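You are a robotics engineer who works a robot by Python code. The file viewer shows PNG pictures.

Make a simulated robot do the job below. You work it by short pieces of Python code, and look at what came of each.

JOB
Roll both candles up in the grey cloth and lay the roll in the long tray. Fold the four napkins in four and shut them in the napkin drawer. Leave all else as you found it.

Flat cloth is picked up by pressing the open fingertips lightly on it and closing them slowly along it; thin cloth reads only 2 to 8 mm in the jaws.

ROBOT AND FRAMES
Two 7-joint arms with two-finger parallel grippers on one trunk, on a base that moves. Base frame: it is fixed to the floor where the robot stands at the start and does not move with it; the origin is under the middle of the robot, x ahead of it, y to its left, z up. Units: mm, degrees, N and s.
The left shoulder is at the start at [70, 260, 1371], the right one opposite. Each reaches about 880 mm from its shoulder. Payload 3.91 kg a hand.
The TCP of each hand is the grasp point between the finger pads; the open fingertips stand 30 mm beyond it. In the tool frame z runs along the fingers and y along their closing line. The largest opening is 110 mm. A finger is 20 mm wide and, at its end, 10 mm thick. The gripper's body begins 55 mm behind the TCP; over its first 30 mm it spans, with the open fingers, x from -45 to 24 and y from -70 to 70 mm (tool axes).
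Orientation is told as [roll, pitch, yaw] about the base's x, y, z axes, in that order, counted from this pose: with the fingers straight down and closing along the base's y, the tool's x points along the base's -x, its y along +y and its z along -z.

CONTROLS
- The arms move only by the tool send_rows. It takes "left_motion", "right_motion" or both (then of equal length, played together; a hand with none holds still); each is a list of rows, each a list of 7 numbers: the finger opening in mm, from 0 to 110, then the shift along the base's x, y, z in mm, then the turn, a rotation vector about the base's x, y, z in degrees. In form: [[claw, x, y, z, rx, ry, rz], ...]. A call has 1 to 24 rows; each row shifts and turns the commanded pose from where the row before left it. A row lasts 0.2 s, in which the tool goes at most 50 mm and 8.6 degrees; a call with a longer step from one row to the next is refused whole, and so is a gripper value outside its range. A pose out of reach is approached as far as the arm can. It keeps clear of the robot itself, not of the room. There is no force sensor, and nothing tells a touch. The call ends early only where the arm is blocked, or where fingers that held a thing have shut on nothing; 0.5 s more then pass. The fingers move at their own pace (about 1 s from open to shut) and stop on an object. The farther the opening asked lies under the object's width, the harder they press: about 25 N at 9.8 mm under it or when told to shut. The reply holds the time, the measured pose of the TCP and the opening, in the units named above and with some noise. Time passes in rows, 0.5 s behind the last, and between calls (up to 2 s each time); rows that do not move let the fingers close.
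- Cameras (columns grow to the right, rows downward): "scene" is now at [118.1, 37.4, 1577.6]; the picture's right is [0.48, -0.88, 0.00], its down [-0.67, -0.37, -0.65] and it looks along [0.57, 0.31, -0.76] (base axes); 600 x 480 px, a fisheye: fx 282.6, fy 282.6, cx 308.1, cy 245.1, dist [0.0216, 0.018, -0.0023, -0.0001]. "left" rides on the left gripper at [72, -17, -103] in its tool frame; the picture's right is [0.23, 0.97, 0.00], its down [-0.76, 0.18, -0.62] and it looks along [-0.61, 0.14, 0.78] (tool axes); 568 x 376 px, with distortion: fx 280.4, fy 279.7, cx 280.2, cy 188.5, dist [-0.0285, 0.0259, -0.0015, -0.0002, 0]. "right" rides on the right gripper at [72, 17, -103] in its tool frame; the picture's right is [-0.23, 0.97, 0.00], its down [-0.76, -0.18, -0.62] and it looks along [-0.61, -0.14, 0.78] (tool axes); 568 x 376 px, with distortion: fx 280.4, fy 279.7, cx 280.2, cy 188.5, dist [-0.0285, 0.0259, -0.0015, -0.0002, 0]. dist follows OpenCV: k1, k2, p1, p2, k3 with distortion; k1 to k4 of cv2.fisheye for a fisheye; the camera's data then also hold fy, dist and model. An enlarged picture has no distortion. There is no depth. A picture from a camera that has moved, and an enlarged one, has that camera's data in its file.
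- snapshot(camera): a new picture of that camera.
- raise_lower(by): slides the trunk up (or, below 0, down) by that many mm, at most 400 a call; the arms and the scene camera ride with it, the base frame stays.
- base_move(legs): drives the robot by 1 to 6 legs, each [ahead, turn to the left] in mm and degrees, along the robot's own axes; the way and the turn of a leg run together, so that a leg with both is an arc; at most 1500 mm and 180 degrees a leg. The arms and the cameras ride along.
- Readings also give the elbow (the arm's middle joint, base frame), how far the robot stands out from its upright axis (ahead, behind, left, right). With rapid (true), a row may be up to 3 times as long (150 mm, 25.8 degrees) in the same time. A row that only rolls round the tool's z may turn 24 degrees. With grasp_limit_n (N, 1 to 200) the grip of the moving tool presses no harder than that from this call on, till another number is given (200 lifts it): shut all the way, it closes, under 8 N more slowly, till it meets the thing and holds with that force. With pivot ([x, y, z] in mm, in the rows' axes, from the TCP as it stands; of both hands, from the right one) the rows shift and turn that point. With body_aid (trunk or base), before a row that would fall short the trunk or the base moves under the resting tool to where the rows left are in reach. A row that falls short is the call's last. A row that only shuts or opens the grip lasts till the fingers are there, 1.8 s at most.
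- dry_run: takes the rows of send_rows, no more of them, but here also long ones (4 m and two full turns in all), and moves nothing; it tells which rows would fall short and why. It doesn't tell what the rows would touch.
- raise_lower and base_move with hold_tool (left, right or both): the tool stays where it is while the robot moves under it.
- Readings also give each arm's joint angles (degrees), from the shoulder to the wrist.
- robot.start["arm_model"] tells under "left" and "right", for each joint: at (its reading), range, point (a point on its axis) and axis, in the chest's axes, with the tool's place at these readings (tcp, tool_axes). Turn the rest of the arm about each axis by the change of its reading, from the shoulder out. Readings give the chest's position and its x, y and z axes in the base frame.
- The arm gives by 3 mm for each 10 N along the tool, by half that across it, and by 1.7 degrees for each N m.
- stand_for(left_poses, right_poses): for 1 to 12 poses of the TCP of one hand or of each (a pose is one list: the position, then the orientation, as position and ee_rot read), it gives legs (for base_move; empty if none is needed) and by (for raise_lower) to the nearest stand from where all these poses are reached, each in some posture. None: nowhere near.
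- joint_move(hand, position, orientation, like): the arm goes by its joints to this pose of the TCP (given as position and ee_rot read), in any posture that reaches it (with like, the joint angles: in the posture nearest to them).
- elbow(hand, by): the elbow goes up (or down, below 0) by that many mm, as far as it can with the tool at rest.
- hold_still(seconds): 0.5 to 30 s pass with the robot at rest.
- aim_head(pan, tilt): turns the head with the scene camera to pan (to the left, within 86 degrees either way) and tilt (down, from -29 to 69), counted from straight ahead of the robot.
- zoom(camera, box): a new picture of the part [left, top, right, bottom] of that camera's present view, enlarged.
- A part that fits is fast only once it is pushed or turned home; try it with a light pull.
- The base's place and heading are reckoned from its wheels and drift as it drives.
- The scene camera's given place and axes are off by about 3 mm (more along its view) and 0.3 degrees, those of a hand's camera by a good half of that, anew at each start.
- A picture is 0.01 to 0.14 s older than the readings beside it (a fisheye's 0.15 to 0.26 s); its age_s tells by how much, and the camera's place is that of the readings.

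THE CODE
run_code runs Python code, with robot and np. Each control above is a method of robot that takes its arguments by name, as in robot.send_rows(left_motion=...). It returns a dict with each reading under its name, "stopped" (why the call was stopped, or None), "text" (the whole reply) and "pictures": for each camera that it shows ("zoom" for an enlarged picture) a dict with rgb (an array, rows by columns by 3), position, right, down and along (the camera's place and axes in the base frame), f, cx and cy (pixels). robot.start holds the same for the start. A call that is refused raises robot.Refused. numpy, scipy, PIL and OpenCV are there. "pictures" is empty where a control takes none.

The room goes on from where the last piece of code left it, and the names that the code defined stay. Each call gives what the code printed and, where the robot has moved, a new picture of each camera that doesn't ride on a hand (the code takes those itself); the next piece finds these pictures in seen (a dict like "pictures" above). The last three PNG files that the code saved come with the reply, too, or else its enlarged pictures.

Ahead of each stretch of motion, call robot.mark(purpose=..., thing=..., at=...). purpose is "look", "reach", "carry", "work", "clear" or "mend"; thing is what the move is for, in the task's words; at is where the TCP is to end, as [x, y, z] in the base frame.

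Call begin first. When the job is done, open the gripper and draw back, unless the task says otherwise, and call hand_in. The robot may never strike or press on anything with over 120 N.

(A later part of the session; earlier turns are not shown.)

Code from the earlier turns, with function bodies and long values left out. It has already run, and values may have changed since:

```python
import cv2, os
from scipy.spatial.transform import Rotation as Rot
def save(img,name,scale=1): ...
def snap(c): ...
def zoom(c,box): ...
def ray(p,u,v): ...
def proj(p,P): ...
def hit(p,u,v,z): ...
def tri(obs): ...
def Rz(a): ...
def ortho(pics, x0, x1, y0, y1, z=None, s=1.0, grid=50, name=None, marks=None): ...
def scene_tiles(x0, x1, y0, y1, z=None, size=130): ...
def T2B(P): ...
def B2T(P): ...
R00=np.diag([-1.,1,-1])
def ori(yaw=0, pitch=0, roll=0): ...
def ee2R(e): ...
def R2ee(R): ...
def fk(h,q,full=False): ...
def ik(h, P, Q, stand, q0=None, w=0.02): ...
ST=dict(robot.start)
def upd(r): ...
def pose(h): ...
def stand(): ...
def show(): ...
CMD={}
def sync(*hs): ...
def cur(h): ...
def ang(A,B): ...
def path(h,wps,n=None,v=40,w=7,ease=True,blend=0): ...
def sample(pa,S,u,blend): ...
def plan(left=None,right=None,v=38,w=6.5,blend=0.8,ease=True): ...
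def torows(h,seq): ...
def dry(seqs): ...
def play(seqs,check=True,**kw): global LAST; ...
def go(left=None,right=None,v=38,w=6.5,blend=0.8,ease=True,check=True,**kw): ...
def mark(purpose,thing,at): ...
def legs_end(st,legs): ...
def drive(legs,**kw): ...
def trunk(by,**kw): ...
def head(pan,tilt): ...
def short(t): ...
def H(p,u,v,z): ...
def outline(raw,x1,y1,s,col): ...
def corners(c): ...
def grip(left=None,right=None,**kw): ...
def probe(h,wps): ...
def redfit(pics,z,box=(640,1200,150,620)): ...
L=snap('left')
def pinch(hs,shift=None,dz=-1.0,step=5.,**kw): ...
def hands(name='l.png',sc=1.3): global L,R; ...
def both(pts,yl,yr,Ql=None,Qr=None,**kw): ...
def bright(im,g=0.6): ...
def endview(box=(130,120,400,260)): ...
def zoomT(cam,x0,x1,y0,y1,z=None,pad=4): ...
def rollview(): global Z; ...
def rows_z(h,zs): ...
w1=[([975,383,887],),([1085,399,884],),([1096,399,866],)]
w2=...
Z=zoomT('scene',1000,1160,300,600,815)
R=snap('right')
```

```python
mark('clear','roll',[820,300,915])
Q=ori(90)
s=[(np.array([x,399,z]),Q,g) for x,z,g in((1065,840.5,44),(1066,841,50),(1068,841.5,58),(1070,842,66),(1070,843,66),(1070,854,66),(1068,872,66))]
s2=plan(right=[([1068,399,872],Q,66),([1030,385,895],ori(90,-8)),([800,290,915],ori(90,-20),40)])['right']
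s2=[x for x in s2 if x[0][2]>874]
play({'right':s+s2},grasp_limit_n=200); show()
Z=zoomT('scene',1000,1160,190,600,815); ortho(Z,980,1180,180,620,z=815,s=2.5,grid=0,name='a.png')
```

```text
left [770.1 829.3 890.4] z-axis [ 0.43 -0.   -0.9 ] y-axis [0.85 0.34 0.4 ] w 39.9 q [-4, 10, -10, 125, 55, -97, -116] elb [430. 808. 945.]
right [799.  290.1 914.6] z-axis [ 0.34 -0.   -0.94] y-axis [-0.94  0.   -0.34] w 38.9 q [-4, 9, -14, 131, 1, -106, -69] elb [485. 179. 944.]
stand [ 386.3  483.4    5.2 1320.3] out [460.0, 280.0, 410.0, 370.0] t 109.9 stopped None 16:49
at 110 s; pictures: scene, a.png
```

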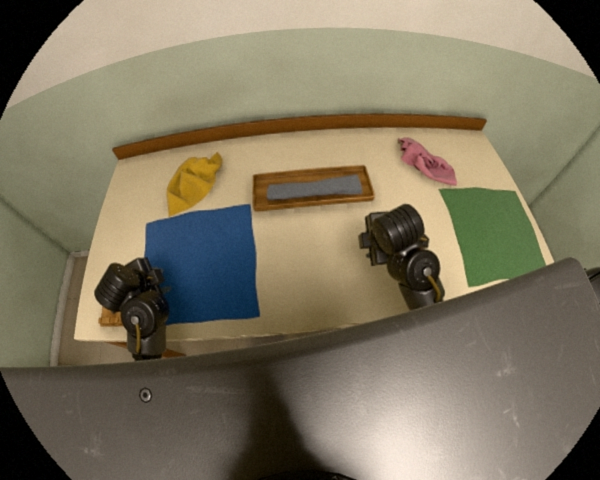

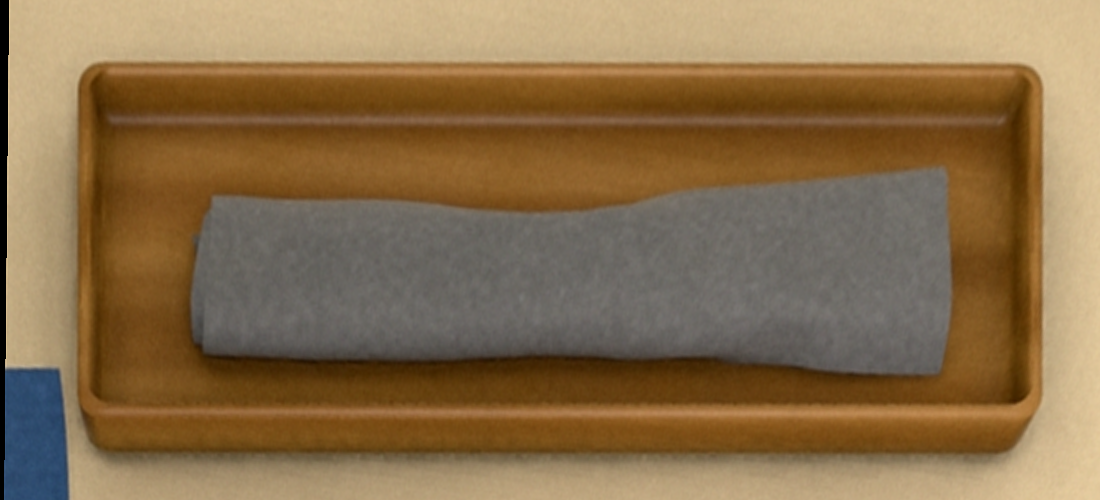

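```python
Z=zoomT('scene',1010,1140,220,360,815); save(bright(Z['rgb'],.75),'z.png')
Zy=zoomT('scene',1030,1310,700,910,815); Zp=zoomT('scene',1050,1300,-160,50,815)
save(np.hstack([Zy['rgb'],Zp['rgb']]),'a.png',1.3)
```

```text
at 110 s; pictures: z.png, a.png
```

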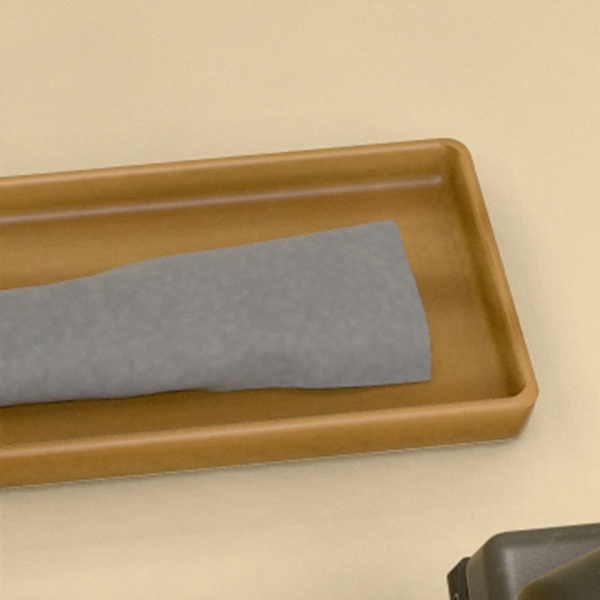

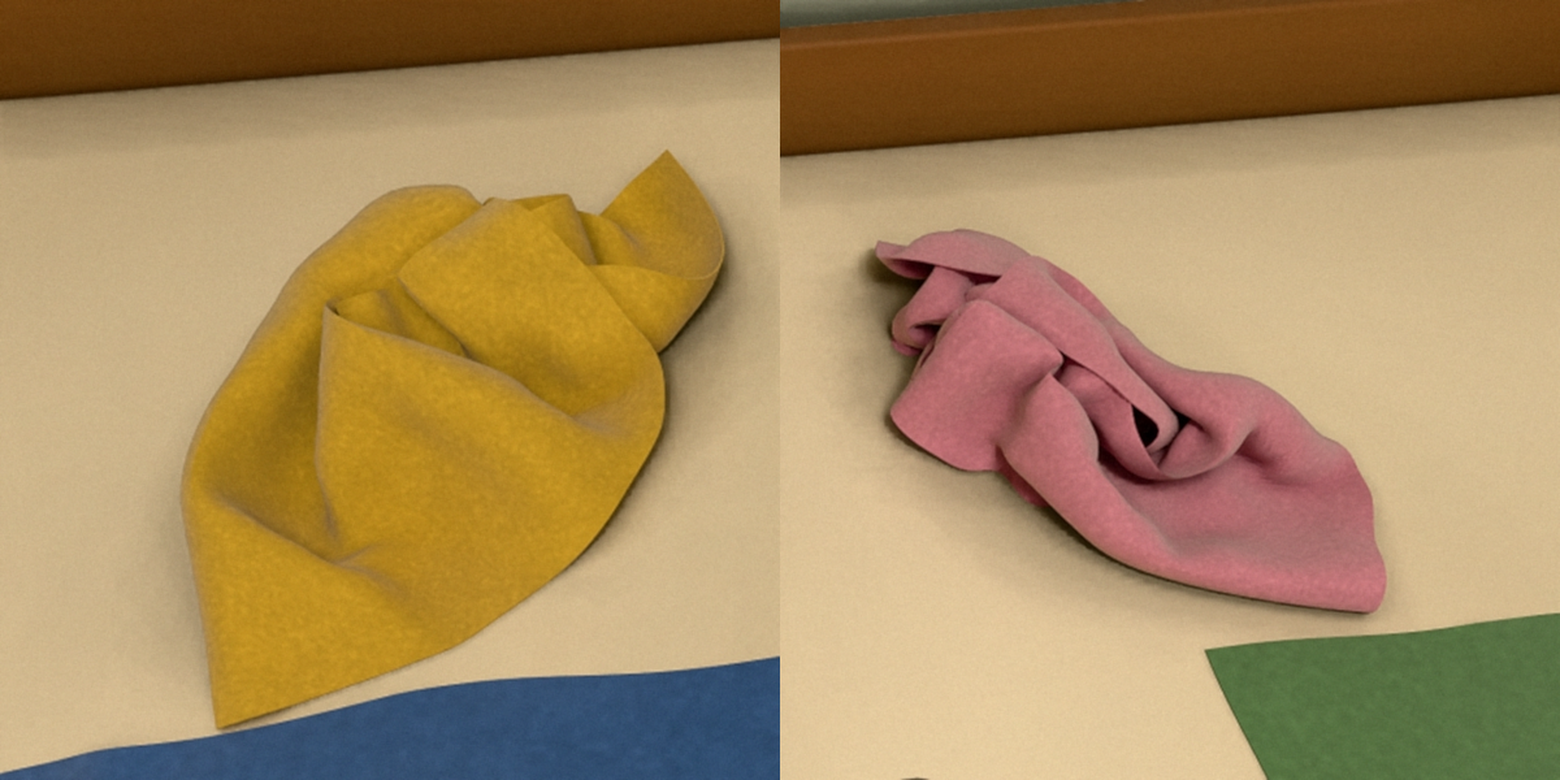

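```python
def frame(zdir,ydir):
    z=np.array(zdir,float); z/=np.linalg.norm(z); y=np.array(ydir,float); y-=z*(y@z); y/=np.linalg.norm(y); return np.c_[np.cross(y,z),y,z]
def hq(p,l,sgn=1):
    p,l=np.radians(p),np.radians(l)
    z0=np.array([np.sin(p),0,-np.cos(p)]); y=-sgn*np.array([np.cos(p),0,np.sin(p)])
    return frame(z0*np.cos(l)+np.array([0,-1,0])*np.sin(l),y)
for hd in (-35,-55,-70):
  for cz in (1320,1240):
    for l in (0,25):
        s2=(386,483,hd,cz); q=ST['right_joint angles']; out=[]
        for x in (595,450,270):
            q,e=ik('right',[x,-30,705],hq(45,l),s2,q); out.append((q.round().astype(int).tolist(),round(e)))
        print(hd,cz,l,out)
```

```text
-35 1320 0 [([-2, 24, -8, 76, -36, -17, -78], 0), ([-20, 32, 1, 84, -38, -5, -78], 0), ([-38, 39, 10, 77, -38, 16, -84], 0)]
-35 1320 25 [([-7, 21, -24, 84, 9, -23, -88], 0), ([-25, 31, -19, 92, 10, -14, -82], 0), ([-44, 39, -11, 86, 13, 8, -74], 0)]
-35 1240 0 [([-4, 30, -6, 95, -42, -25, -63], 0), ([-26, 37, 7, 102, -41, -12, -65], 0), ([-50, 40, 22, 95, -41, 10, -75], 0)]
-35 1240 25 [([-11, 23, -19, 102, 6, -37, -89], 0), ([-32, 34, -11, 109, 6, -25, -81], 0), ([-57, 43, -3, 104, 13, -1, -73], 0)]
-55 1320 0 [([17, 7, -10, 56, -44, -25, -99], 0), ([4, 19, -2, 70, -55, -20, -93], 0), ([-8, 32, 8, 69, -63, -4, -97], 0)]
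-55 1320 25 [([9, 10, -34, 69, 0, -22, -96], 0), ([-5, 25, -29, 84, -4, -18, -90], 0), ([-21, 41, -21, 86, -5, -1, -83], 0)]
-55 1240 0 [([15, 9, -9, 76, -54, -36, -82], 0), ([2, 22, 1, 89, -65, -27, -76], 0), ([-14, 34, 16, 89, -71, -9, -82], 0)]
-55 1240 25 [([6, 13, -31, 88, -3, -38, -95], 0), ([-8, 29, -24, 102, -9, -31, -86], 0), ([-29, 46, -12, 104, -9, -11, -78], 0)]
-70 1320 0 [([29, -10, 3, 28, -38, -33, -132], 0), ([17, 0, 11, 51, -60, -40, -120], 0), ([12, 16, 19, 51, -78, -32, -117], 0)]
-70 1320 25 [([18, -2, -40, 53, -5, -18, -102], 0), ([8, 16, -36, 73, -13, -18, -96], 0), ([-2, 34, -29, 80, -19, -5, -90], 0)]
-70 1240 0 [([23, -8, -5, 57, -52, -44, -105], 0), ([15, 5, 4, 72, -74, -41, -92], 0), ([8, 25, 6, 77, -82, -22, -88], 0)]
-70 1240 25 [([15, 1, -38, 75, -8, -35, -100], 0), ([5, 18, -31, 92, -19, -33, -91], 0), ([-6, 39, -21, 98, -26, -16, -82], 0)]
at 110 s; pictures: none, as the robot has not moved
```

```python
mark('reach','napkin drawer handle',[600,-44,700])
drive([[0,-40]]); head(-15,62); show()
Z=zoomT('scene',560,680,-200,260,710); save(Z['rgb'],'z.png'); R=snap('right'); save(R['rgb'][::-1,::-1],'l.png',1.3)
```

```text
left [902.6 506.5 890.1] z-axis [ 0.33 -0.27 -0.9 ] y-axis [ 0.87 -0.27  0.4 ] w 39.9 q [-4, 10, -10, 125, 55, -97, -116] elb [626. 706. 945.]
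right [582.8  71.7 914. ] z-axis [ 0.26 -0.22 -0.94] y-axis [-0.72  0.6  -0.34] w 38.9 q [-4, 9, -14, 131, 1, -106, -69] elb [270. 185. 944.]
stand [ 386.4  483.4  -34.5 1320.3] out [460.0, 280.0, 410.0, 370.0] t 113.3 stopped None 16:51
at 113 s; pictures: scene, z.png, l.png
```

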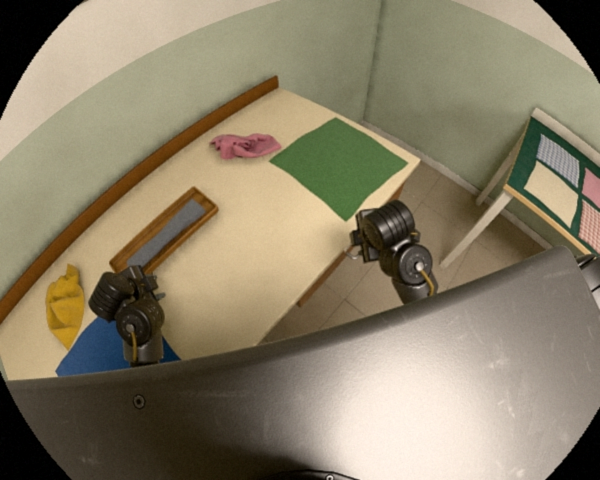

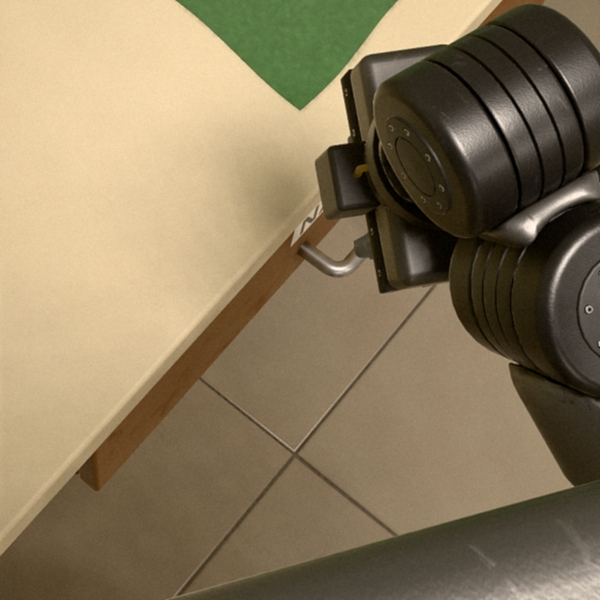

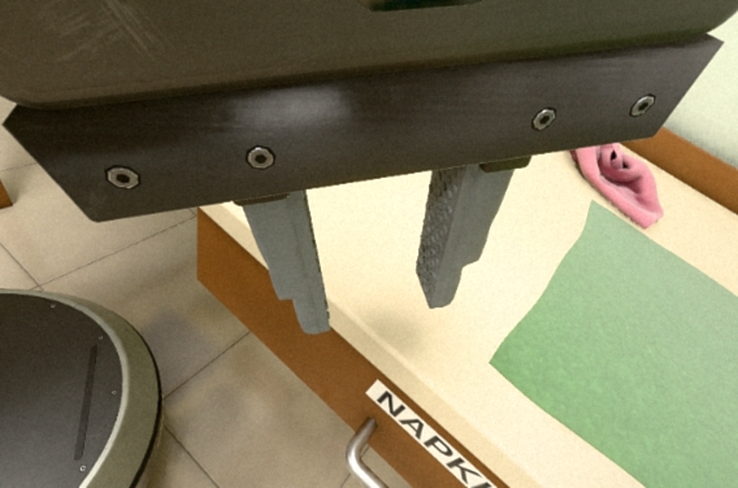

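```python
def flipuv(u,v,sc): return 567-u/sc, 375-v/sc
for a,b in (((304,249),(371,423)),((335,269),(354,458)),((97,491),(197,279))):
    X,e=tri([(Z,*a),(R,*flipuv(*b,1.3))]); print(B2T(X).round(1),np.round(e,1))
Qh=hq(45,15)
HB=np.array([600,-45,698.])
wr=[([560,20,860],hq(30,25),38),(HB-Qh[:,2]*75,Qh,36)]
print(probe('right',wr))
```

```text
[636.9  20.5 698.9] [0.4 0.4]
[611.3  14.4 688.8] [0.3 0.3]
[640.8 245.5 656.5] [0.2 0.2]
OK
at 113 s; pictures: scene
```

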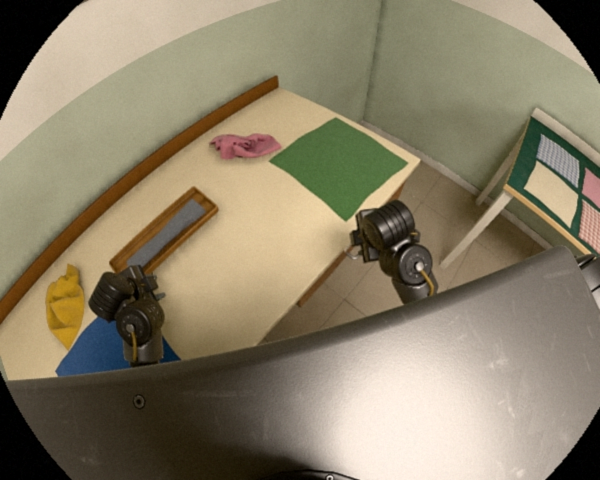

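```python
HB=np.array([605,-30,698.])
mark('reach','napkin drawer handle',HB)
go(right=[([555,25,850],hq(30,25),38),(HB-Qh[:,2]*70,Qh,36)]); show()
R2=snap('right'); 
pts=proj(R2,T2B([[605,20,698],[605,-30,698],[605,-80,698],[637,20,698],[637,-80,698]]))
im=R2['rgb'].copy()
for p in pts: cv2.drawMarker(im,tuple(int(round(x)) for x in p),(0,0,255),cv2.MARKER_CROSS,9,1)
save(im,'l.png',2)
Z2=zoomT('scene',560,680,-120,60,700); im=Z2['rgb'].copy()
for p in proj(Z2,T2B([[605,20,698],[605,-30,698],[605,-80,698],[637,20,698],[637,-80,698]])): cv2.drawMarker(im,tuple(int(round(x)) for x in p),(0,0,255),cv2.MARKER_CROSS,9,1)
save(im,'z.png')
```

```text
left [902.6 506.1 890.2] z-axis [ 0.33 -0.27 -0.91] y-axis [ 0.87 -0.28  0.4 ] w 39.9 q [-4, 10, -10, 125, 55, -97, -116] elb [627. 707. 945.]
right [557.  -11.5 745.3] z-axis [ 0.68 -0.26 -0.68] y-axis [-0.71 -0.   -0.71] w 35.9 q [14, 51, -79, 97, 24, -30, -48] elb [ 201.  -39. 1067.]
stand [ 386.4  482.9  -34.5 1319.3] out [460.0, 280.0, 410.0, 610.0] t 116.9 stopped None 16:52
at 117 s; pictures: scene, l.png, z.png
```

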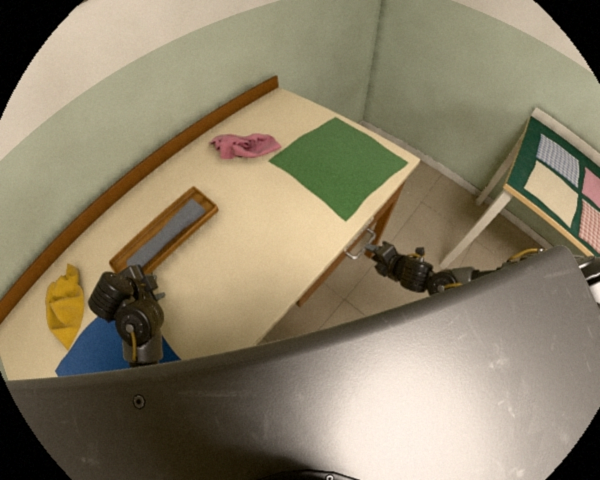

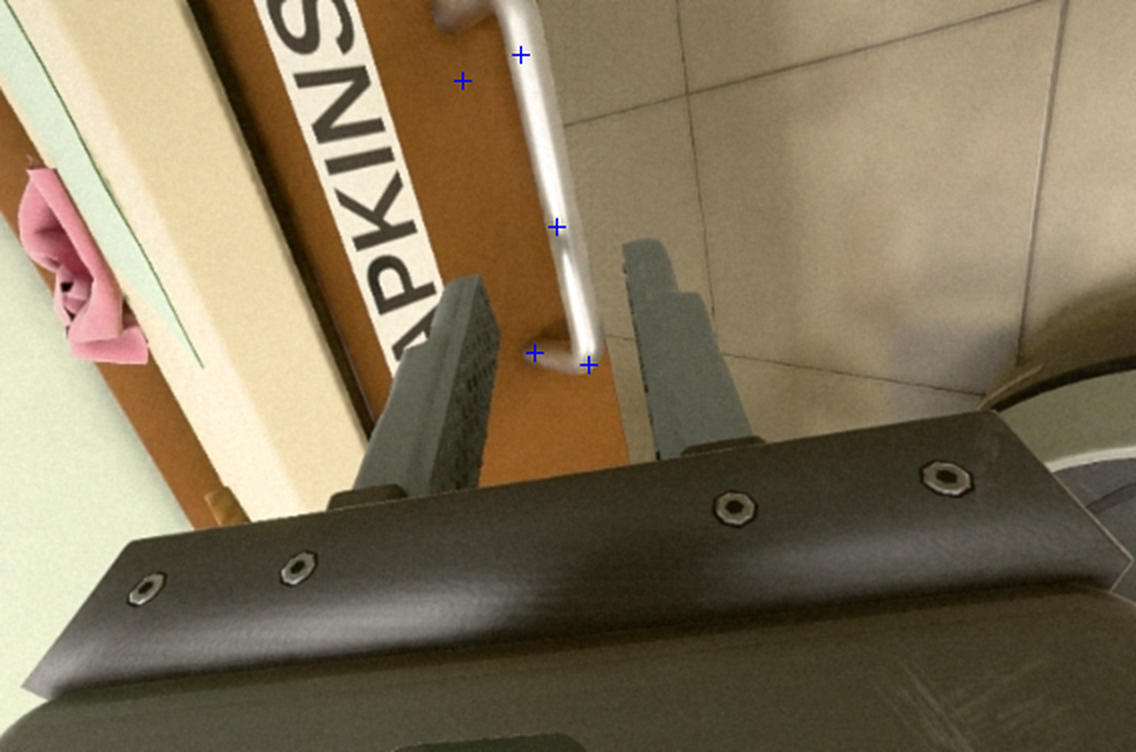

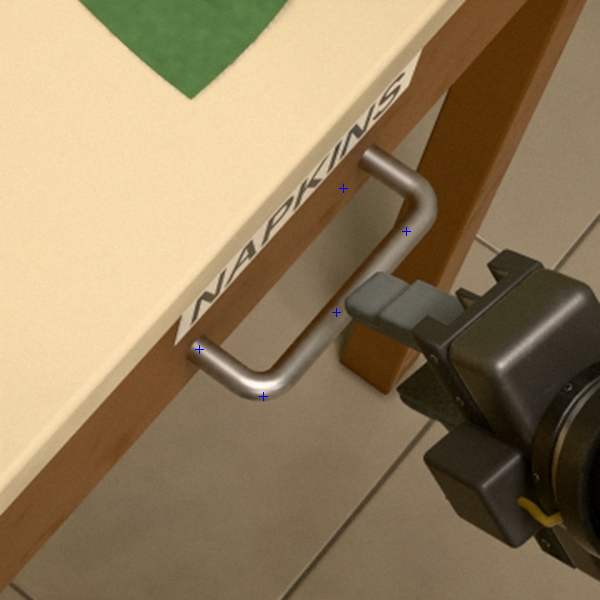

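```python
HB=np.array([605,-38,698.5]); G=HB-Qh[:,2]*16
go(right=[(G-Qh[:,2]*22,Qh,27),(G,Qh,27)],v=16); grip(right=0); print(ST['right_gripper_width'])
mark('work','pull the napkin drawer open',G+[-200,0,0])
go(right=[(G+[-15,0,0],)],v=6); print((pose('right')[0]-cur('right')[0]).round(1),ST['right_gripper_width'])
go(right=[(G+[-200,0,0],)],v=22); show()
Z=zoomT('scene',380,680,-340,260,740); save(Z['rgb'],'z.png')
```

```text
11.8
right off by [ 6.  -0.4 -1.6]
[ 6.  -0.4 -1.6] 11.8
right off by [ 8.2 -0.2 -1.6]
left [903.5 506.5 889.6] z-axis [ 0.33 -0.27 -0.91] y-axis [ 0.88 -0.28  0.4 ] w 39.9 q [-4, 10, -10, 125, 55, -97, -116] elb [626. 706. 946.]
right [402.3 -34.1 707.8] z-axis [ 0.69 -0.25 -0.68] y-axis [-0.7  -0.01 -0.71] w 11.8 q [0, 58, -81, 88, 38, -10, -46] elb [ 129.  -27. 1097.]
stand [ 387.7  482.8  -34.5 1320.8] out [460.0, 280.0, 410.0, 640.0] t 122.3 stopped None 16:52
at 122 s; pictures: scene, z.png
```

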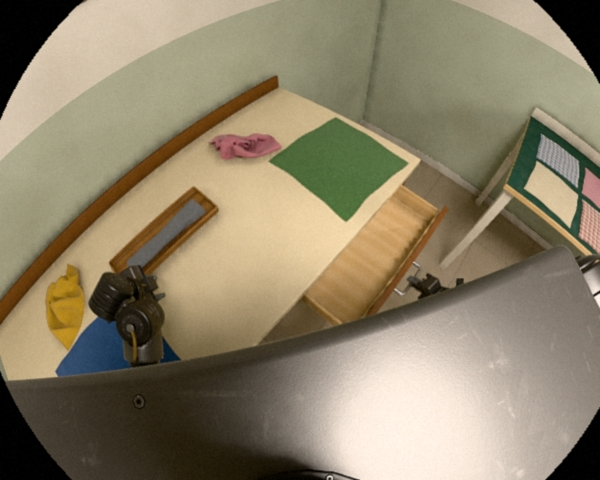

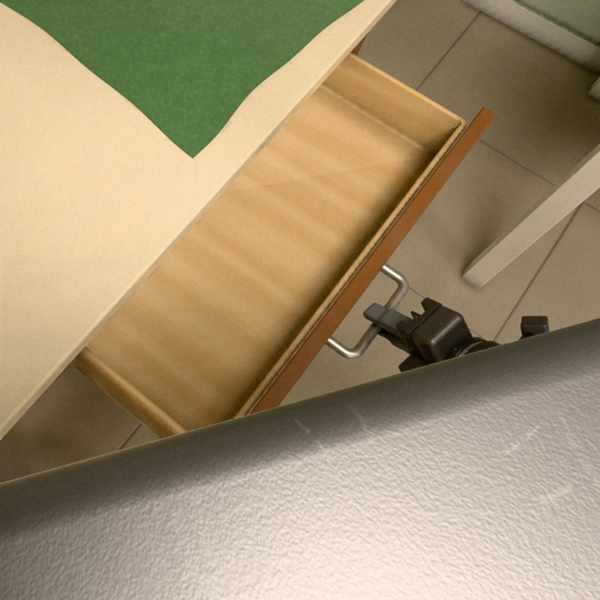

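```python
mark('work','pull the napkin drawer open',G+[-330,0,0])
for d in (250,290,330):
    go(right=[(G+[-d,0,0],)],v=12,ease=False); e=(pose('right')[0]-cur('right')[0]); print(d,e.round(1),ST['right_gripper_width'])
    if e[0]>11.5: break
show()
```

```text
right off by [ 7.3 -0.2 -1.6]
250 [ 7.3 -0.2 -1.6] 11.8
right off by [ 7.1 -0.2 -1.5]
290 [ 7.1 -0.2 -1.5] 11.8
right off by [ 6.8 -0.1 -1.5]
330 [ 6.8 -0.1 -1.5] 11.8
left [903.2 506.7 889.8] z-axis [ 0.33 -0.27 -0.91] y-axis [ 0.88 -0.28  0.4 ] w 39.9 q [-4, 10, -10, 125, 55, -97, -116] elb [626. 706. 946.]
right [270.9 -33.9 707.9] z-axis [ 0.69 -0.25 -0.68] y-axis [-0.7  -0.01 -0.71] w 11.8 q [-14, 62, -82, 80, 50, 3, -40] elb [  82.  -10. 1119.]
stand [ 387.3  483.1  -34.5 1320.8] out [460.0, 280.0, 410.0, 650.0] t 126.1 stopped None 16:52
at 126 s; pictures: scene
```

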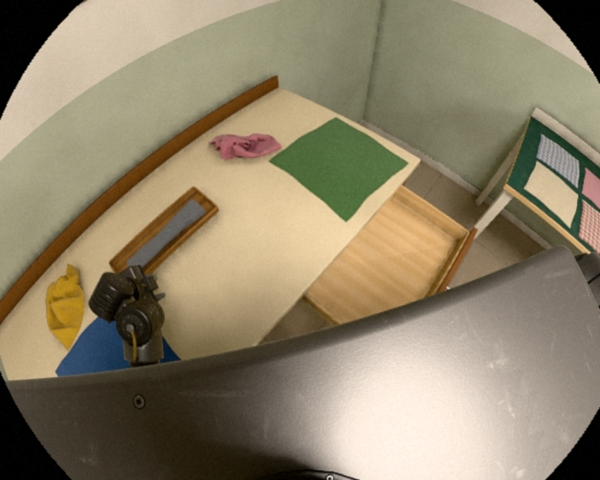

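```python
def R2T(p,st=None):
    st=stand() if st is None else st
    return Rz(np.radians(st[2]))@np.array([p[0],p[1],0.])+np.array([st[0],st[1],p[2]])
def T2R(P,st=None):
    st=stand() if st is None else st
    v=Rz(np.radians(st[2])).T@(np.array(P,float)-np.array([st[0],st[1],0])); return v
def RQ(Q,st=None):
    st=stand() if st is None else st
    return Rz(np.radians(st[2]))@Q
mark('clear','napkin drawer handle',G+[-323,0,0]-Qh[:,2]*50)
G2=G+[-323,0,0]
s=[(G2,Qh,0),(G2,Qh,20),(G2,Qh,27),(G2,Qh,27),(G2-Qh[:,2]*20,Qh,27),(G2-Qh[:,2]*50,Qh,30)]
play({'right':s},check=False)
R=snap('right'); save(R['rgb'],'l.png',1.5); show()
stB=(386,483,25,1320)
PR=R2T(T2R([862,602,890],stB)); QR=RQ(ori(90-25+2)); print(PR)
wr=[([270,20,850],hq(35,20),36),(R2T([440,-170,890]),RQ(ori(70,-10)),36),(PR,QR,36)]
PL=R2T(T2R([840,930,890],stB)); wl=[(PL,RQ(ori(-90-25+2)),36)]
print(probe('right',wr),probe('left',wl))
```

```text
left [902.5 506.6 890.2] z-axis [ 0.33 -0.27 -0.91] y-axis [ 0.87 -0.28  0.4 ] w 39.9 q [-4, 10, -10, 125, 55, -97, -116] elb [626. 706. 945.]
right [236.5 -22.1 743.5] z-axis [ 0.68 -0.26 -0.68] y-axis [-0.71  0.   -0.71] w 30.2 q [-17, 67, -85, 87, 57, 1, -42] elb [  68.  -21. 1151.]
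stand [ 386.3  482.9  -34.5 1320.4] out [460.0, 280.0, 410.0, 660.0] t 128.3 stopped None 16:53
[730.51 133.31 890.  ]
[464.  57. 870.] right hand would fall short: row 9 (row 9: the arm can't take that pose from this posture; short by 8.0 mm and 1.0 degrees; another posture of the arm reaches the last pose OK
at 128 s; pictures: scene, l.png
```

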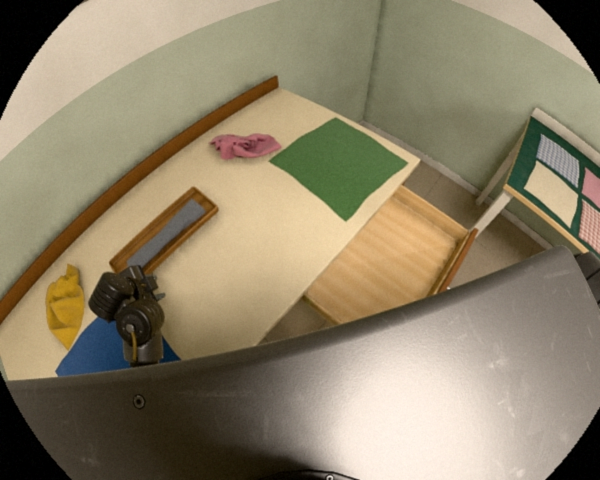

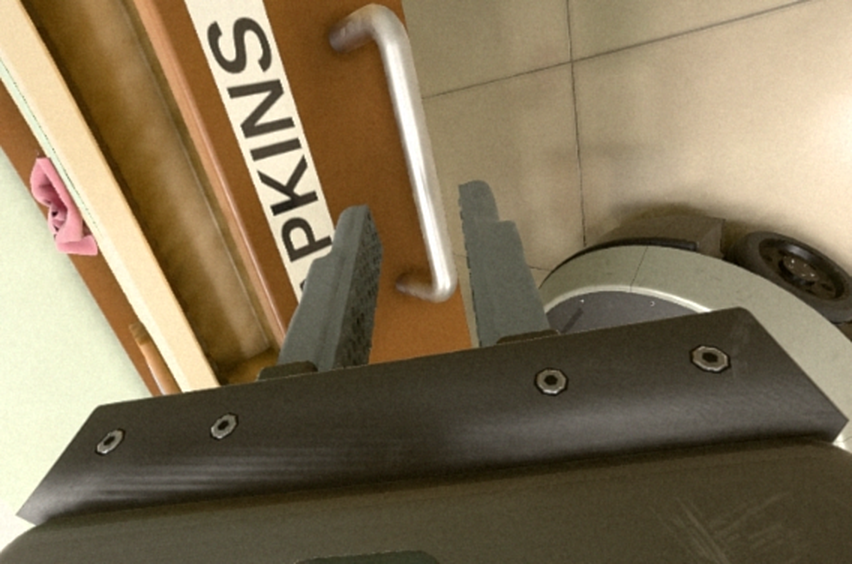

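```python
cands=[[([280,20,860],hq(45,20),36),(R2T([420,-250,900]),RQ(ori(75,-30)),36),(PR,QR,36)],
       [([260,-10,850],hq(40,5),36),(R2T([420,-330,890]),RQ(ori(90,-25)),36),(PR,QR,36)],
       [([290,40,850],hq(45,35),36),(R2T([430,-230,900]),RQ(ori(67,-35)),36),(PR,QR,36)]]
for wr in cands: print(probe('right',wr))
```

```text
OK
OK
[576.  49. 895.] ight hand would fall short: row 12, 13, 14, 15, 16, 17, 18, 19 (row 12: the arm would meet the robot's body; short by 5.0 mm and 1.0 degrees; another posture of the arm reaches the last pose
at 128 s; pictures: scene
```

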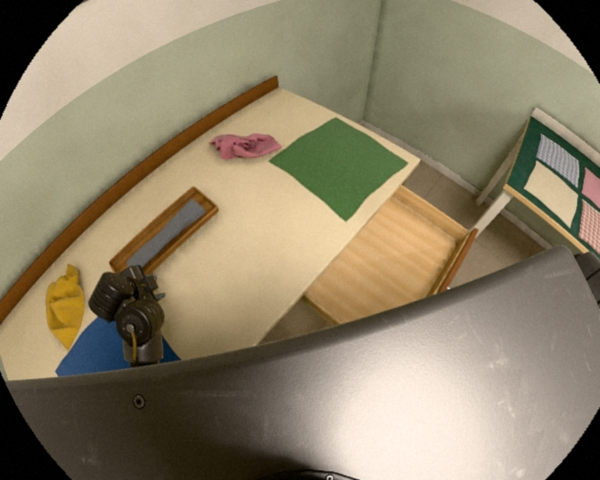

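```python
mark('reach','blue napkin, middles of its side edges',[861,604,831])
go(left=wl,right=cands[0],v=42,w=7.5)
drive([[0,25-stand()[2]]]); head(8,60); show()
hands()
T3=scene_tiles(640,1320,560,1000); ortho(T3,600,1340,480,1100,s=1.3,name='a.png')
```

```text
left [841.2 928.8 890.4] z-axis [ 0.01 -0.   -1.  ] y-axis [1.   0.03 0.01] w 36.9 q [34, 0, -16, 73, 31, -108, -129] elb [ 557.  841. 1022.]
right [863.2 600.3 890.4] z-axis [-0.  0. -1.] y-axis [-1.   -0.04  0.  ] w 34.2 q [79, 12, -108, 91, -70, -11, 102] elb [ 915.  388. 1240.]
stand [ 386.5  483.5   25.  1319.9] out [660.0, 280.0, 320.0, 380.0] t 137.3 stopped None 16:54
at 137 s; pictures: scene, l.png, a.png
```

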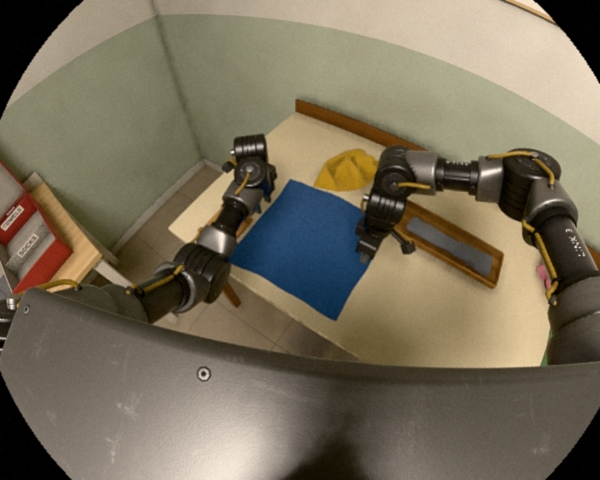

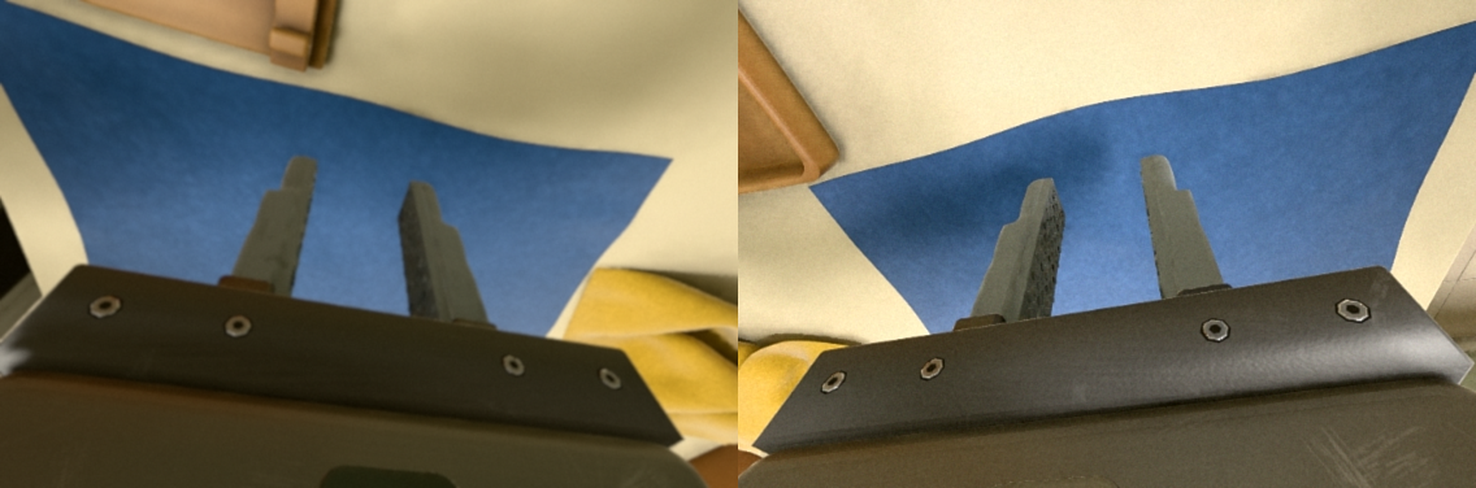

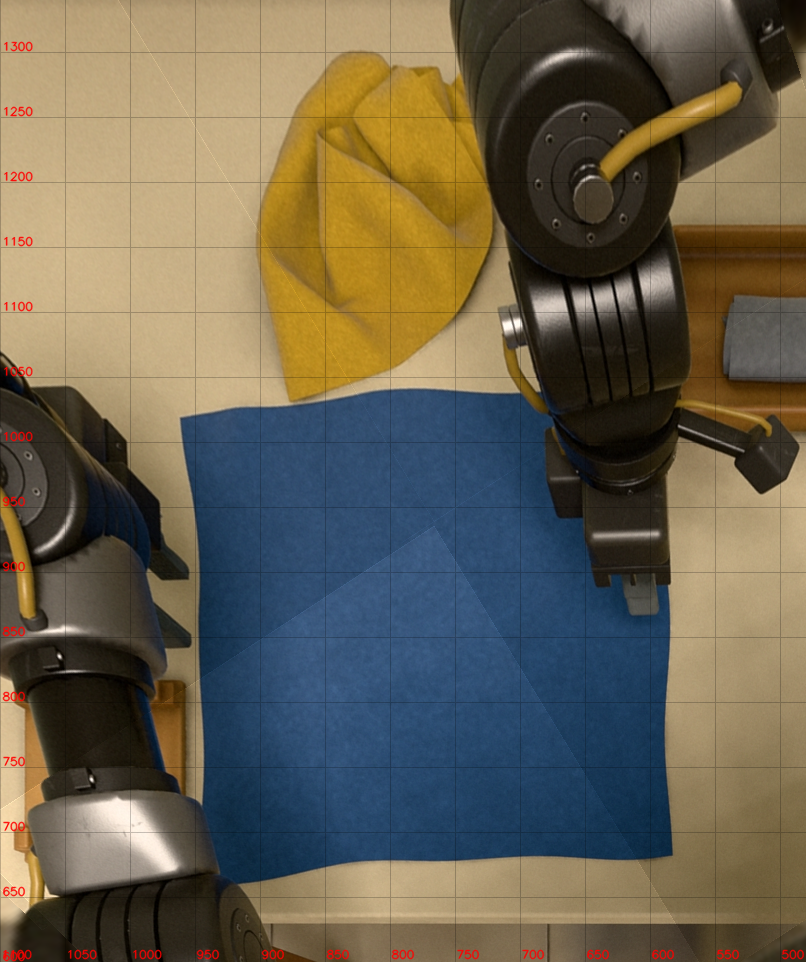

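```python
def hp(h,tip,beta,pitch=0,lean=0,cam='out'):
    """pose for a two-hand hold: tip point, hand line angle beta (right->left), pitch>0 = fingers point forward, lean>0 = body leans outward"""
    sg=1 if h=='left' else -1
    yaw=-90*sg if cam=='out' else 90*sg
    Q=Rz(np.radians(beta-90))@(Rot.from_euler('y',-pitch,degrees=True)*Rot.from_euler('x',-lean*sg,degrees=True)*Rot.from_euler('z',yaw,degrees=True)).as_matrix()@R00
    return np.array(tip,float)-30*Q[:,2],Q
def pair(C,beta,w,z,pitch=0,lean=0,g=None):
    u=np.array([np.cos(np.radians(beta)),np.sin(np.radians(beta))]); out={}
    for h,sg in(('left',1),('right',-1)):
        l=lean[h] if isinstance(lean,dict) else lean; p=pitch[h] if isinstance(pitch,dict) else pitch
        P,Q=hp(h,list(np.array(C)+sg*w*u)+[z],beta,p,l); out[h]=(P,Q,g)
    return out
def wl_wr(ps): return dict(left=[p['left'] for p in ps],right=[p['right'] for p in ps])
def probe2(ps,**kw):
    import re
    pl=plan(**wl_wr(ps),**kw); t=dry(pl)
    if 'fall short' not in t: return 'OK'
    out=[]
    for line in t.split('\n'):
        m=re.match(r'(left|right) hand would fall short: row ([\d, ]+)',line)
        if not m: continue
        s=pl[m.group(1)]
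        if len(s)>24: s=[s[i] for i in np.unique(np.linspace(0,len(s)-1,24).round().astype(int))]
        k=int(m.group(2).split(',')[0]); out.append(m.group(1)+str(s[k-1][0].round())+' of %d '%len(s)+re.sub(r'; with body_aid.*','',line)[28:230])
    return '\n'.join(out)
def fwd(beta): return np.array([np.sin(np.radians(beta)),-np.cos(np.radians(beta))])
for nm,p,box in(('L',L,(640,1060,900,990)),('R',R,(640,1060,560,650))):
    raw=ortho(p,*box,s=3); print(nm,{k:v.round(1).tolist() for k,v in corners(outline(raw,box[1],box[3],3,'blue')).items()})
C0=np.array([850.2,766.5]); b0=93.7; w0=162.8
C1=np.array([820,670]); b1=72
ps=[pair(C0,b0,w0,800),pair(C0,b0,w0,850,8,5),pair(C0,b0,w0,1000,38,10),pair(C1+85*fwd(b1),b1,w0,985,38,12),pair(C1,b1,w0,895,38,10),pair(C1-88*fwd(b1),b1,w0,810,35,8)]
print(probe2(ps))
```

```text
L {'NL': [675.8, 944.5], 'NR': [664.5, 900.2], 'FL': [1013.8, 956.5], 'FR': [1021.2, 900.2]}
R {'NL': [681.8, 649.8], 'NR': [689.5, 583.5], 'FL': [1039.2, 649.8], 'FR': [1039.5, 599.2]}
left[ 887.  862. 1015.] of 20 row 11, 12, 13, 14, 15, 16, 17, 18, 19, 20 (row 11: the arm would meet the robot's body; short by 23.0 mm and 3.0 degrees; another posture of the arm reaches the last pose
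right[ 839.  559. 1018.] of 20  row 10, 11, 12, 13, 14, 15, 16, 17, 18, 19 (row 10: joint 5, 7 at its end (1 is at the shoulder); short by 8.0 mm and 1.0 degrees; the last pose is in reach with the trunk moved by 50.0 mm
at 137 s; pictures: scene
```

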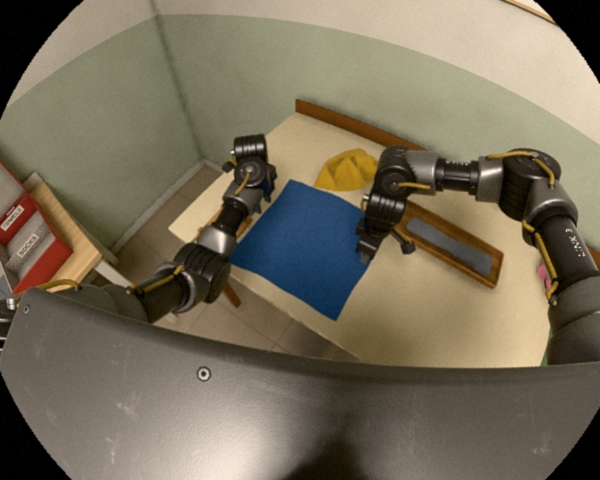

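```python
def trace(h,seq,q0=None,st=None,every=2):
    q=np.array(ST[h+'_joint angles'] if q0 is None else q0,float); st=stand() if st is None else st
    for i,(P,Q,g) in enumerate(seq):
        q,e=ik(h,P,Q,st,q)
        if i%every==0 or i==len(seq)-1: print(h[0],i+1,np.round(P).astype(int).tolist(),q.round().astype(int).tolist(),round(e), 'elbow',fk(h,q,True)[2][3].round())
pl=plan(**wl_wr(ps))
trace('left',pl['left']); trace('right',pl['right'])
q,e=ik('right',*pose('right'),stand(),[10,0,-20,100,0,-100,-80]); print(q.round(),e)
trace('right',pl['right'],q)
```

```text
l 1 [841, 929, 872] [33, -1, -15, 71, 31, -105, -129] 0 elbow [ 301.  246. -300.]
l 3 [837, 930, 859] [30, -3, -8, 73, 31, -101, -133] 0 elbow [ 286.  236. -311.]
l 5 [831, 932, 921] [27, -5, -2, 90, 31, -105, -139] 0 elbow [ 268.  228. -322.]
l 7 [825, 932, 982] [26, -9, 6, 103, 33, -108, -147] 0 elbow [ 261.  205. -323.]
l 9 [837, 916, 1020] [28, -15, 11, 107, 34, -109, -155] 0 elbow [ 269.  170. -311.]
l 11 [887, 862, 1015] [32, -21, 11, 98, 32, -106, -161] 0 elbow [ 282.  132. -287.]
l 13 [924, 817, 1002] [35, -21, 4, 88, 42, -106, -170] 17 elbow [ 300.  127. -271.]
l 15 [885, 826, 952] [28, -21, 7, 93, 37, -104, -170] 24 elbow [ 262.  128. -299.]
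l 17 [836, 841, 899] [21, -21, 12, 97, 29, -102, -170] 34 elbow [ 224.  130. -322.]
l 19 [784, 857, 847] [16, -21, 18, 98, 21, -99, -170] 43 elbow [ 194.  133. -336.]
l 20 [772, 861, 834] [15, -21, 20, 98, 19, -98, -170] 45 elbow [ 188.  134. -338.]
r 1 [863, 601, 872] [77, 11, -109, 88, -68, -12, 99] 0 elbow [ 435. -306.  -92.]
r 3 [858, 602, 859] [76, 12, -110, 92, -65, -20, 100] 0 elbow [ 432. -311. -102.]
r 5 [853, 600, 921] [82, 11, -111, 108, -73, -32, 117] 0 elbow [ 442. -307.  -62.]
r 7 [847, 599, 982] [92, 3, -118, 120, -82, -37, 140] 0 elbow [ 449. -252.    2.]
r 9 [841, 582, 1020] [104, -11, -131, 130, -82, -37, 166] 0 elbow [ 431. -167.   72.]
r 11 [836, 535, 1015] [104, -6, -132, 132, -82, -34, 170] 26 elbow [ 438. -198.   69.]
r 13 [825, 495, 1002] [110, -9, -145, 133, -62, -33, 170] 56 elbow [ 427. -186.  105.]
r 15 [781, 506, 952] [92, -5, -133, 125, -82, -33, 170] 76 elbow [ 445. -204.   -5.]
r 17 [732, 522, 899] [82, -13, -135, 114, -82, -33, 170] 86 elbow [ 428. -155.  -70.]
r 19 [681, 539, 847] [71, -20, -138, 101, -82, -33, 170] 84 elbow [ 392. -109. -132.]
r 20 [669, 544, 834] [68, -21, -138, 99, -82, -35, 170] 82 elbow [ 383. -105. -148.]
[  17.   -7.  -21.   96.    0. -113.  -45.] 13.327503930390334
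r 1 [863, 601, 872] [17, -7, -21, 95, 0, -113, -46] 0 elbow [ 205. -205. -350.]
r 3 [858, 602, 859] [14, -5, -23, 97, -1, -107, -45] 0 elbow [ 187. -217. -358.]
r 5 [853, 600, 921] [14, 1, -31, 112, -3, -108, -36] 0 elbow [ 188. -251. -361.]
r 7 [847, 599, 982] [19, 7, -40, 123, -9, -111, -22] 0 elbow [ 216. -289. -349.]
r 9 [841, 582, 1020] [30, 18, -58, 130, -1, -113, -10] 8 elbow [ 269. -354. -309.]
r 11 [836, 535, 1015] [3, -21, 3, 137, -76, -113, -5] 16 elbow [ 122. -126. -351.]
r 13 [825, 495, 1002] [-1, -21, 8, 141, -81, -113, 2] 18 elbow [  97. -129. -355.]
r 15 [781, 506, 952] [-7, -11, -5, 137, -82, -113, 22] 29 elbow [  58. -188. -372.]
r 17 [732, 522, 899] [35, 24, -96, 125, -1, -113, 40] 33 elbow [ 275. -387. -293.]
r 19 [681, 539, 847] [33, 16, -102, 116, 0, -113, 48] 24 elbow [ 265. -337. -316.]
r 20 [669, 544, 834] [32, 14, -103, 113, 0, -113, 49] 20 elbow [ 260. -324. -322.]
at 137 s; pictures: none, as the robot has not moved
```

```python
import re
def uvec(a): return np.array([np.cos(np.radians(a)),np.sin(np.radians(a))])
def hp2(h,tip,beta,tilt,cam='out'):
    """tilt: horizontal vector (deg) toward which the fingers point; closing line stays square to the hand line"""
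    a=np.linalg.norm(tilt); d=np.array(tilt)/a if a>1e-6 else np.zeros(2)
    z=np.r_[d*np.sin(np.radians(a)),-np.cos(np.radians(a))]
    sg=(1 if h=='left' else -1)*(1 if cam=='out' else -1)
    x=np.r_[sg*uvec(beta),0]; x=x-z*(x@z); x/=np.linalg.norm(x)
    Q=np.c_[x,np.cross(z,x),z]
    return np.array(tip,float)-30*z,Q
def pair(C,beta,w,z,pitch=0,lean=0,g=None,hd=None):
    hd=stand()[2] if hd is None else hd; u=uvec(beta); out={}
    for h,sg in(('left',1),('right',-1)):
        l=lean[h] if isinstance(lean,dict) else lean; p=pitch[h] if isinstance(pitch,dict) else pitch
        P,Q=hp2(h,list(np.array(C)+sg*w*u)+[z],beta,p*uvec(hd)-sg*l*u); out[h]=(P,Q,g)
    return out
def emu(items,hs=('left','right')):
    """items: list of (stand, {hand:(P,Q,g)}); dry-runs them as seen from the present stand"""
    s0=stand(); seqs={h:[] for h in hs}
    for st,p in items:
        for h in hs:
            v=T2R(p[h][0],st); v[2]+=s0[3]-st[3]
            seqs[h].append((R2T(v,s0),Rz(np.radians(s0[2]-st[2]))@p[h][1],36.))
    return re.sub(r'; with body_aid.*','',dry(seqs))
S1=(386.5,483.5,25,1400); S2=(232,411,-48,1290)
def pipeline(C1,b1,pl=20,ln=15):
    f=fwd(b1); b2=b1+90
    it=[(S1,pair(C0,b0,w0,800)),(S1,pair(C0,b0,w0,900,pl/2)),(S1,pair(C0,b0,w0,990,pl)),(S1,pair(C1+85*f,b1,w0,982,pl)),(S1,pair(C1,b1,w0,895,pl)),(S1,pair(C1-88*f,b1,w0,808,pl*.6)),
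        (S1,pair(C1-88*f,b1,w0,860,pl*.6)),(S1,pair(C1,b1+45,130,850,5,ln/2)),(S1,pair(C1,b2,72,840,0,ln)),(S1,pair(C1,b2,72,800,0,ln)),(S1,pair(C1,b2,72,900,pl/2,ln)),(S1,pair(C1,b2,72,990,pl,ln)),
        (S2,pair([615,100],90,72,850,pl,ln,hd=-48)),(S2,pair([530,100],90,72,760,pl/2,ln,hd=-48)),(S2,pair([440,100],90,72,672,5,ln,hd=-48))]
    return it
for C1 in ([820,670],[800,720]):
    print(C1); print(emu(pipeline(np.array(C1,float),70)))
```

```text
[820, 670]
every row is in reach
[800, 720]
every row is in reach
at 137 s; pictures: scene
```

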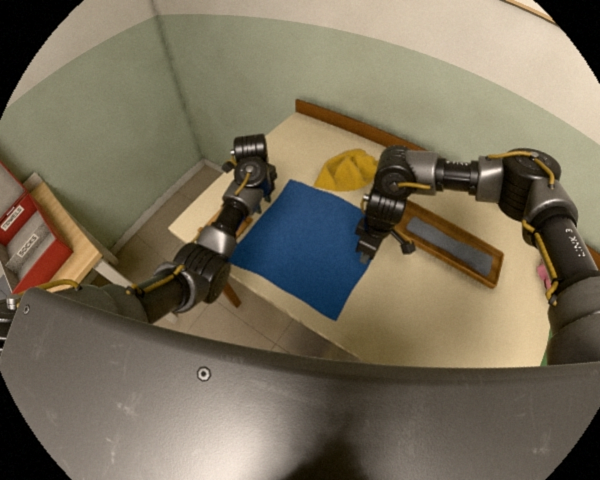

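```python
CMD['left'][2]=36.;CMD['right'][2]=36.
go(**wl_wr([pair(C0,b0,w0,815,g=36)]),v=22); go(**wl_wr([pair(C0,b0,w0,800.5)]),v=8)
print([(pose(h)[0]-cur(h)[0]).round(1) for h in('left','right')])
mark('work','pinch the blue napkin on its middle line',cur('right')[0])
pinch(['left','right']); hands()
```

```text
[array([ 0.3, -0.1,  0.9]), array([-0.3, -0. ,  1. ])]
{'left': (2.0, [0.2, -0.7, 1.8]), 'right': (2.2, [-0.3, 0.3, 1.9])}
at 157 s; pictures: scene, l.png
```

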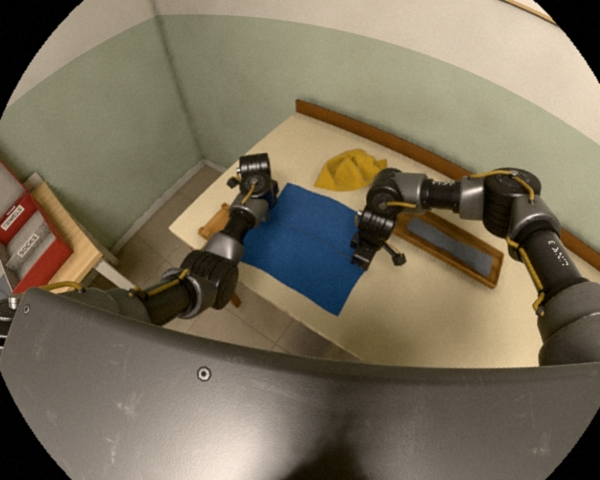

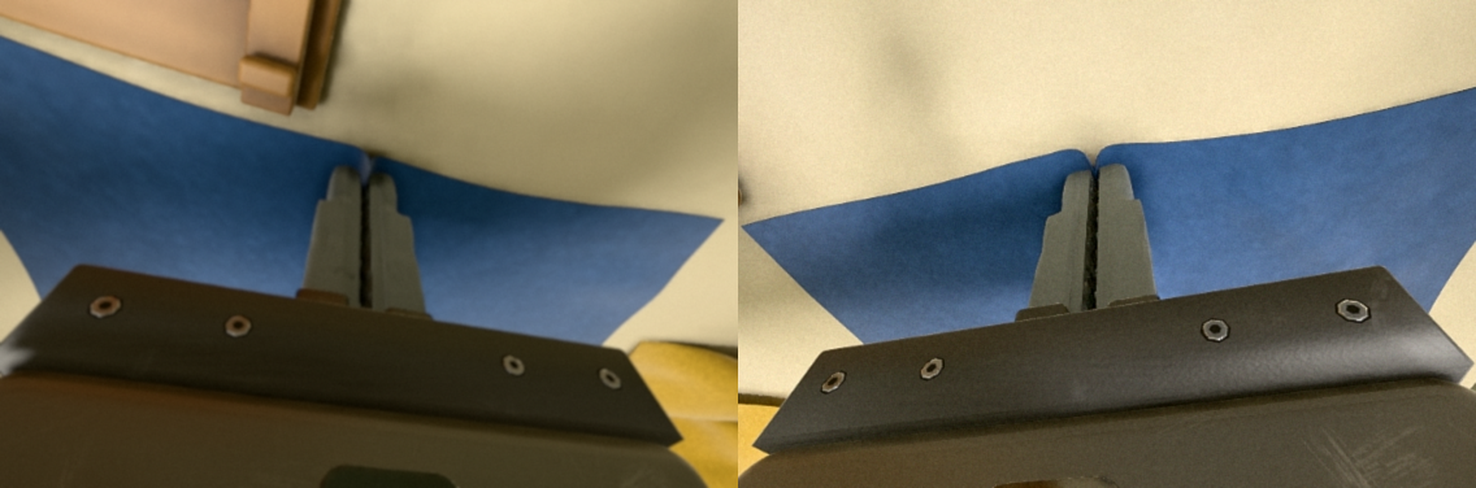

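```python
C1=np.array([815.,690]); b1=70; f1=fwd(b1)
mark('work','first fold of the blue napkin',pair(C1+78*f1,b1,w0,975,20)['right'][0])
trunk(80)
go(**wl_wr([pair(C0,b0,w0+.5,930,10),pair(C0,b0,w0+1,982,20),pair(C1+78*f1,b1,w0+1,978,20)]),v=22,w=5)
show(); hands()
Z=zoomT('scene',700,1050,480,950,880); save(Z['rgb'],'z.png')
```

```text
left [ 935.   812.6 1006.9] z-axis [ 0.31  0.14 -0.94] y-axis [ 0.91 -0.33  0.25] w 2.0 q [35, -8, -29, 76, 23, -92, -126] elb [ 580.  787. 1109.]
right [ 822.7  504.9 1006.9] z-axis [ 0.31  0.14 -0.94] y-axis [-0.91  0.33 -0.25] w 2.1 q [86, 17, -121, 128, -74, -42, 155] elb [ 928.  356. 1356.]
stand [ 386.6  483.1   25.  1400.2] out [670.0, 280.0, 320.0, 420.0] t 161.8 stopped None 16:58
at 163 s; pictures: scene, l.png, z.png
```

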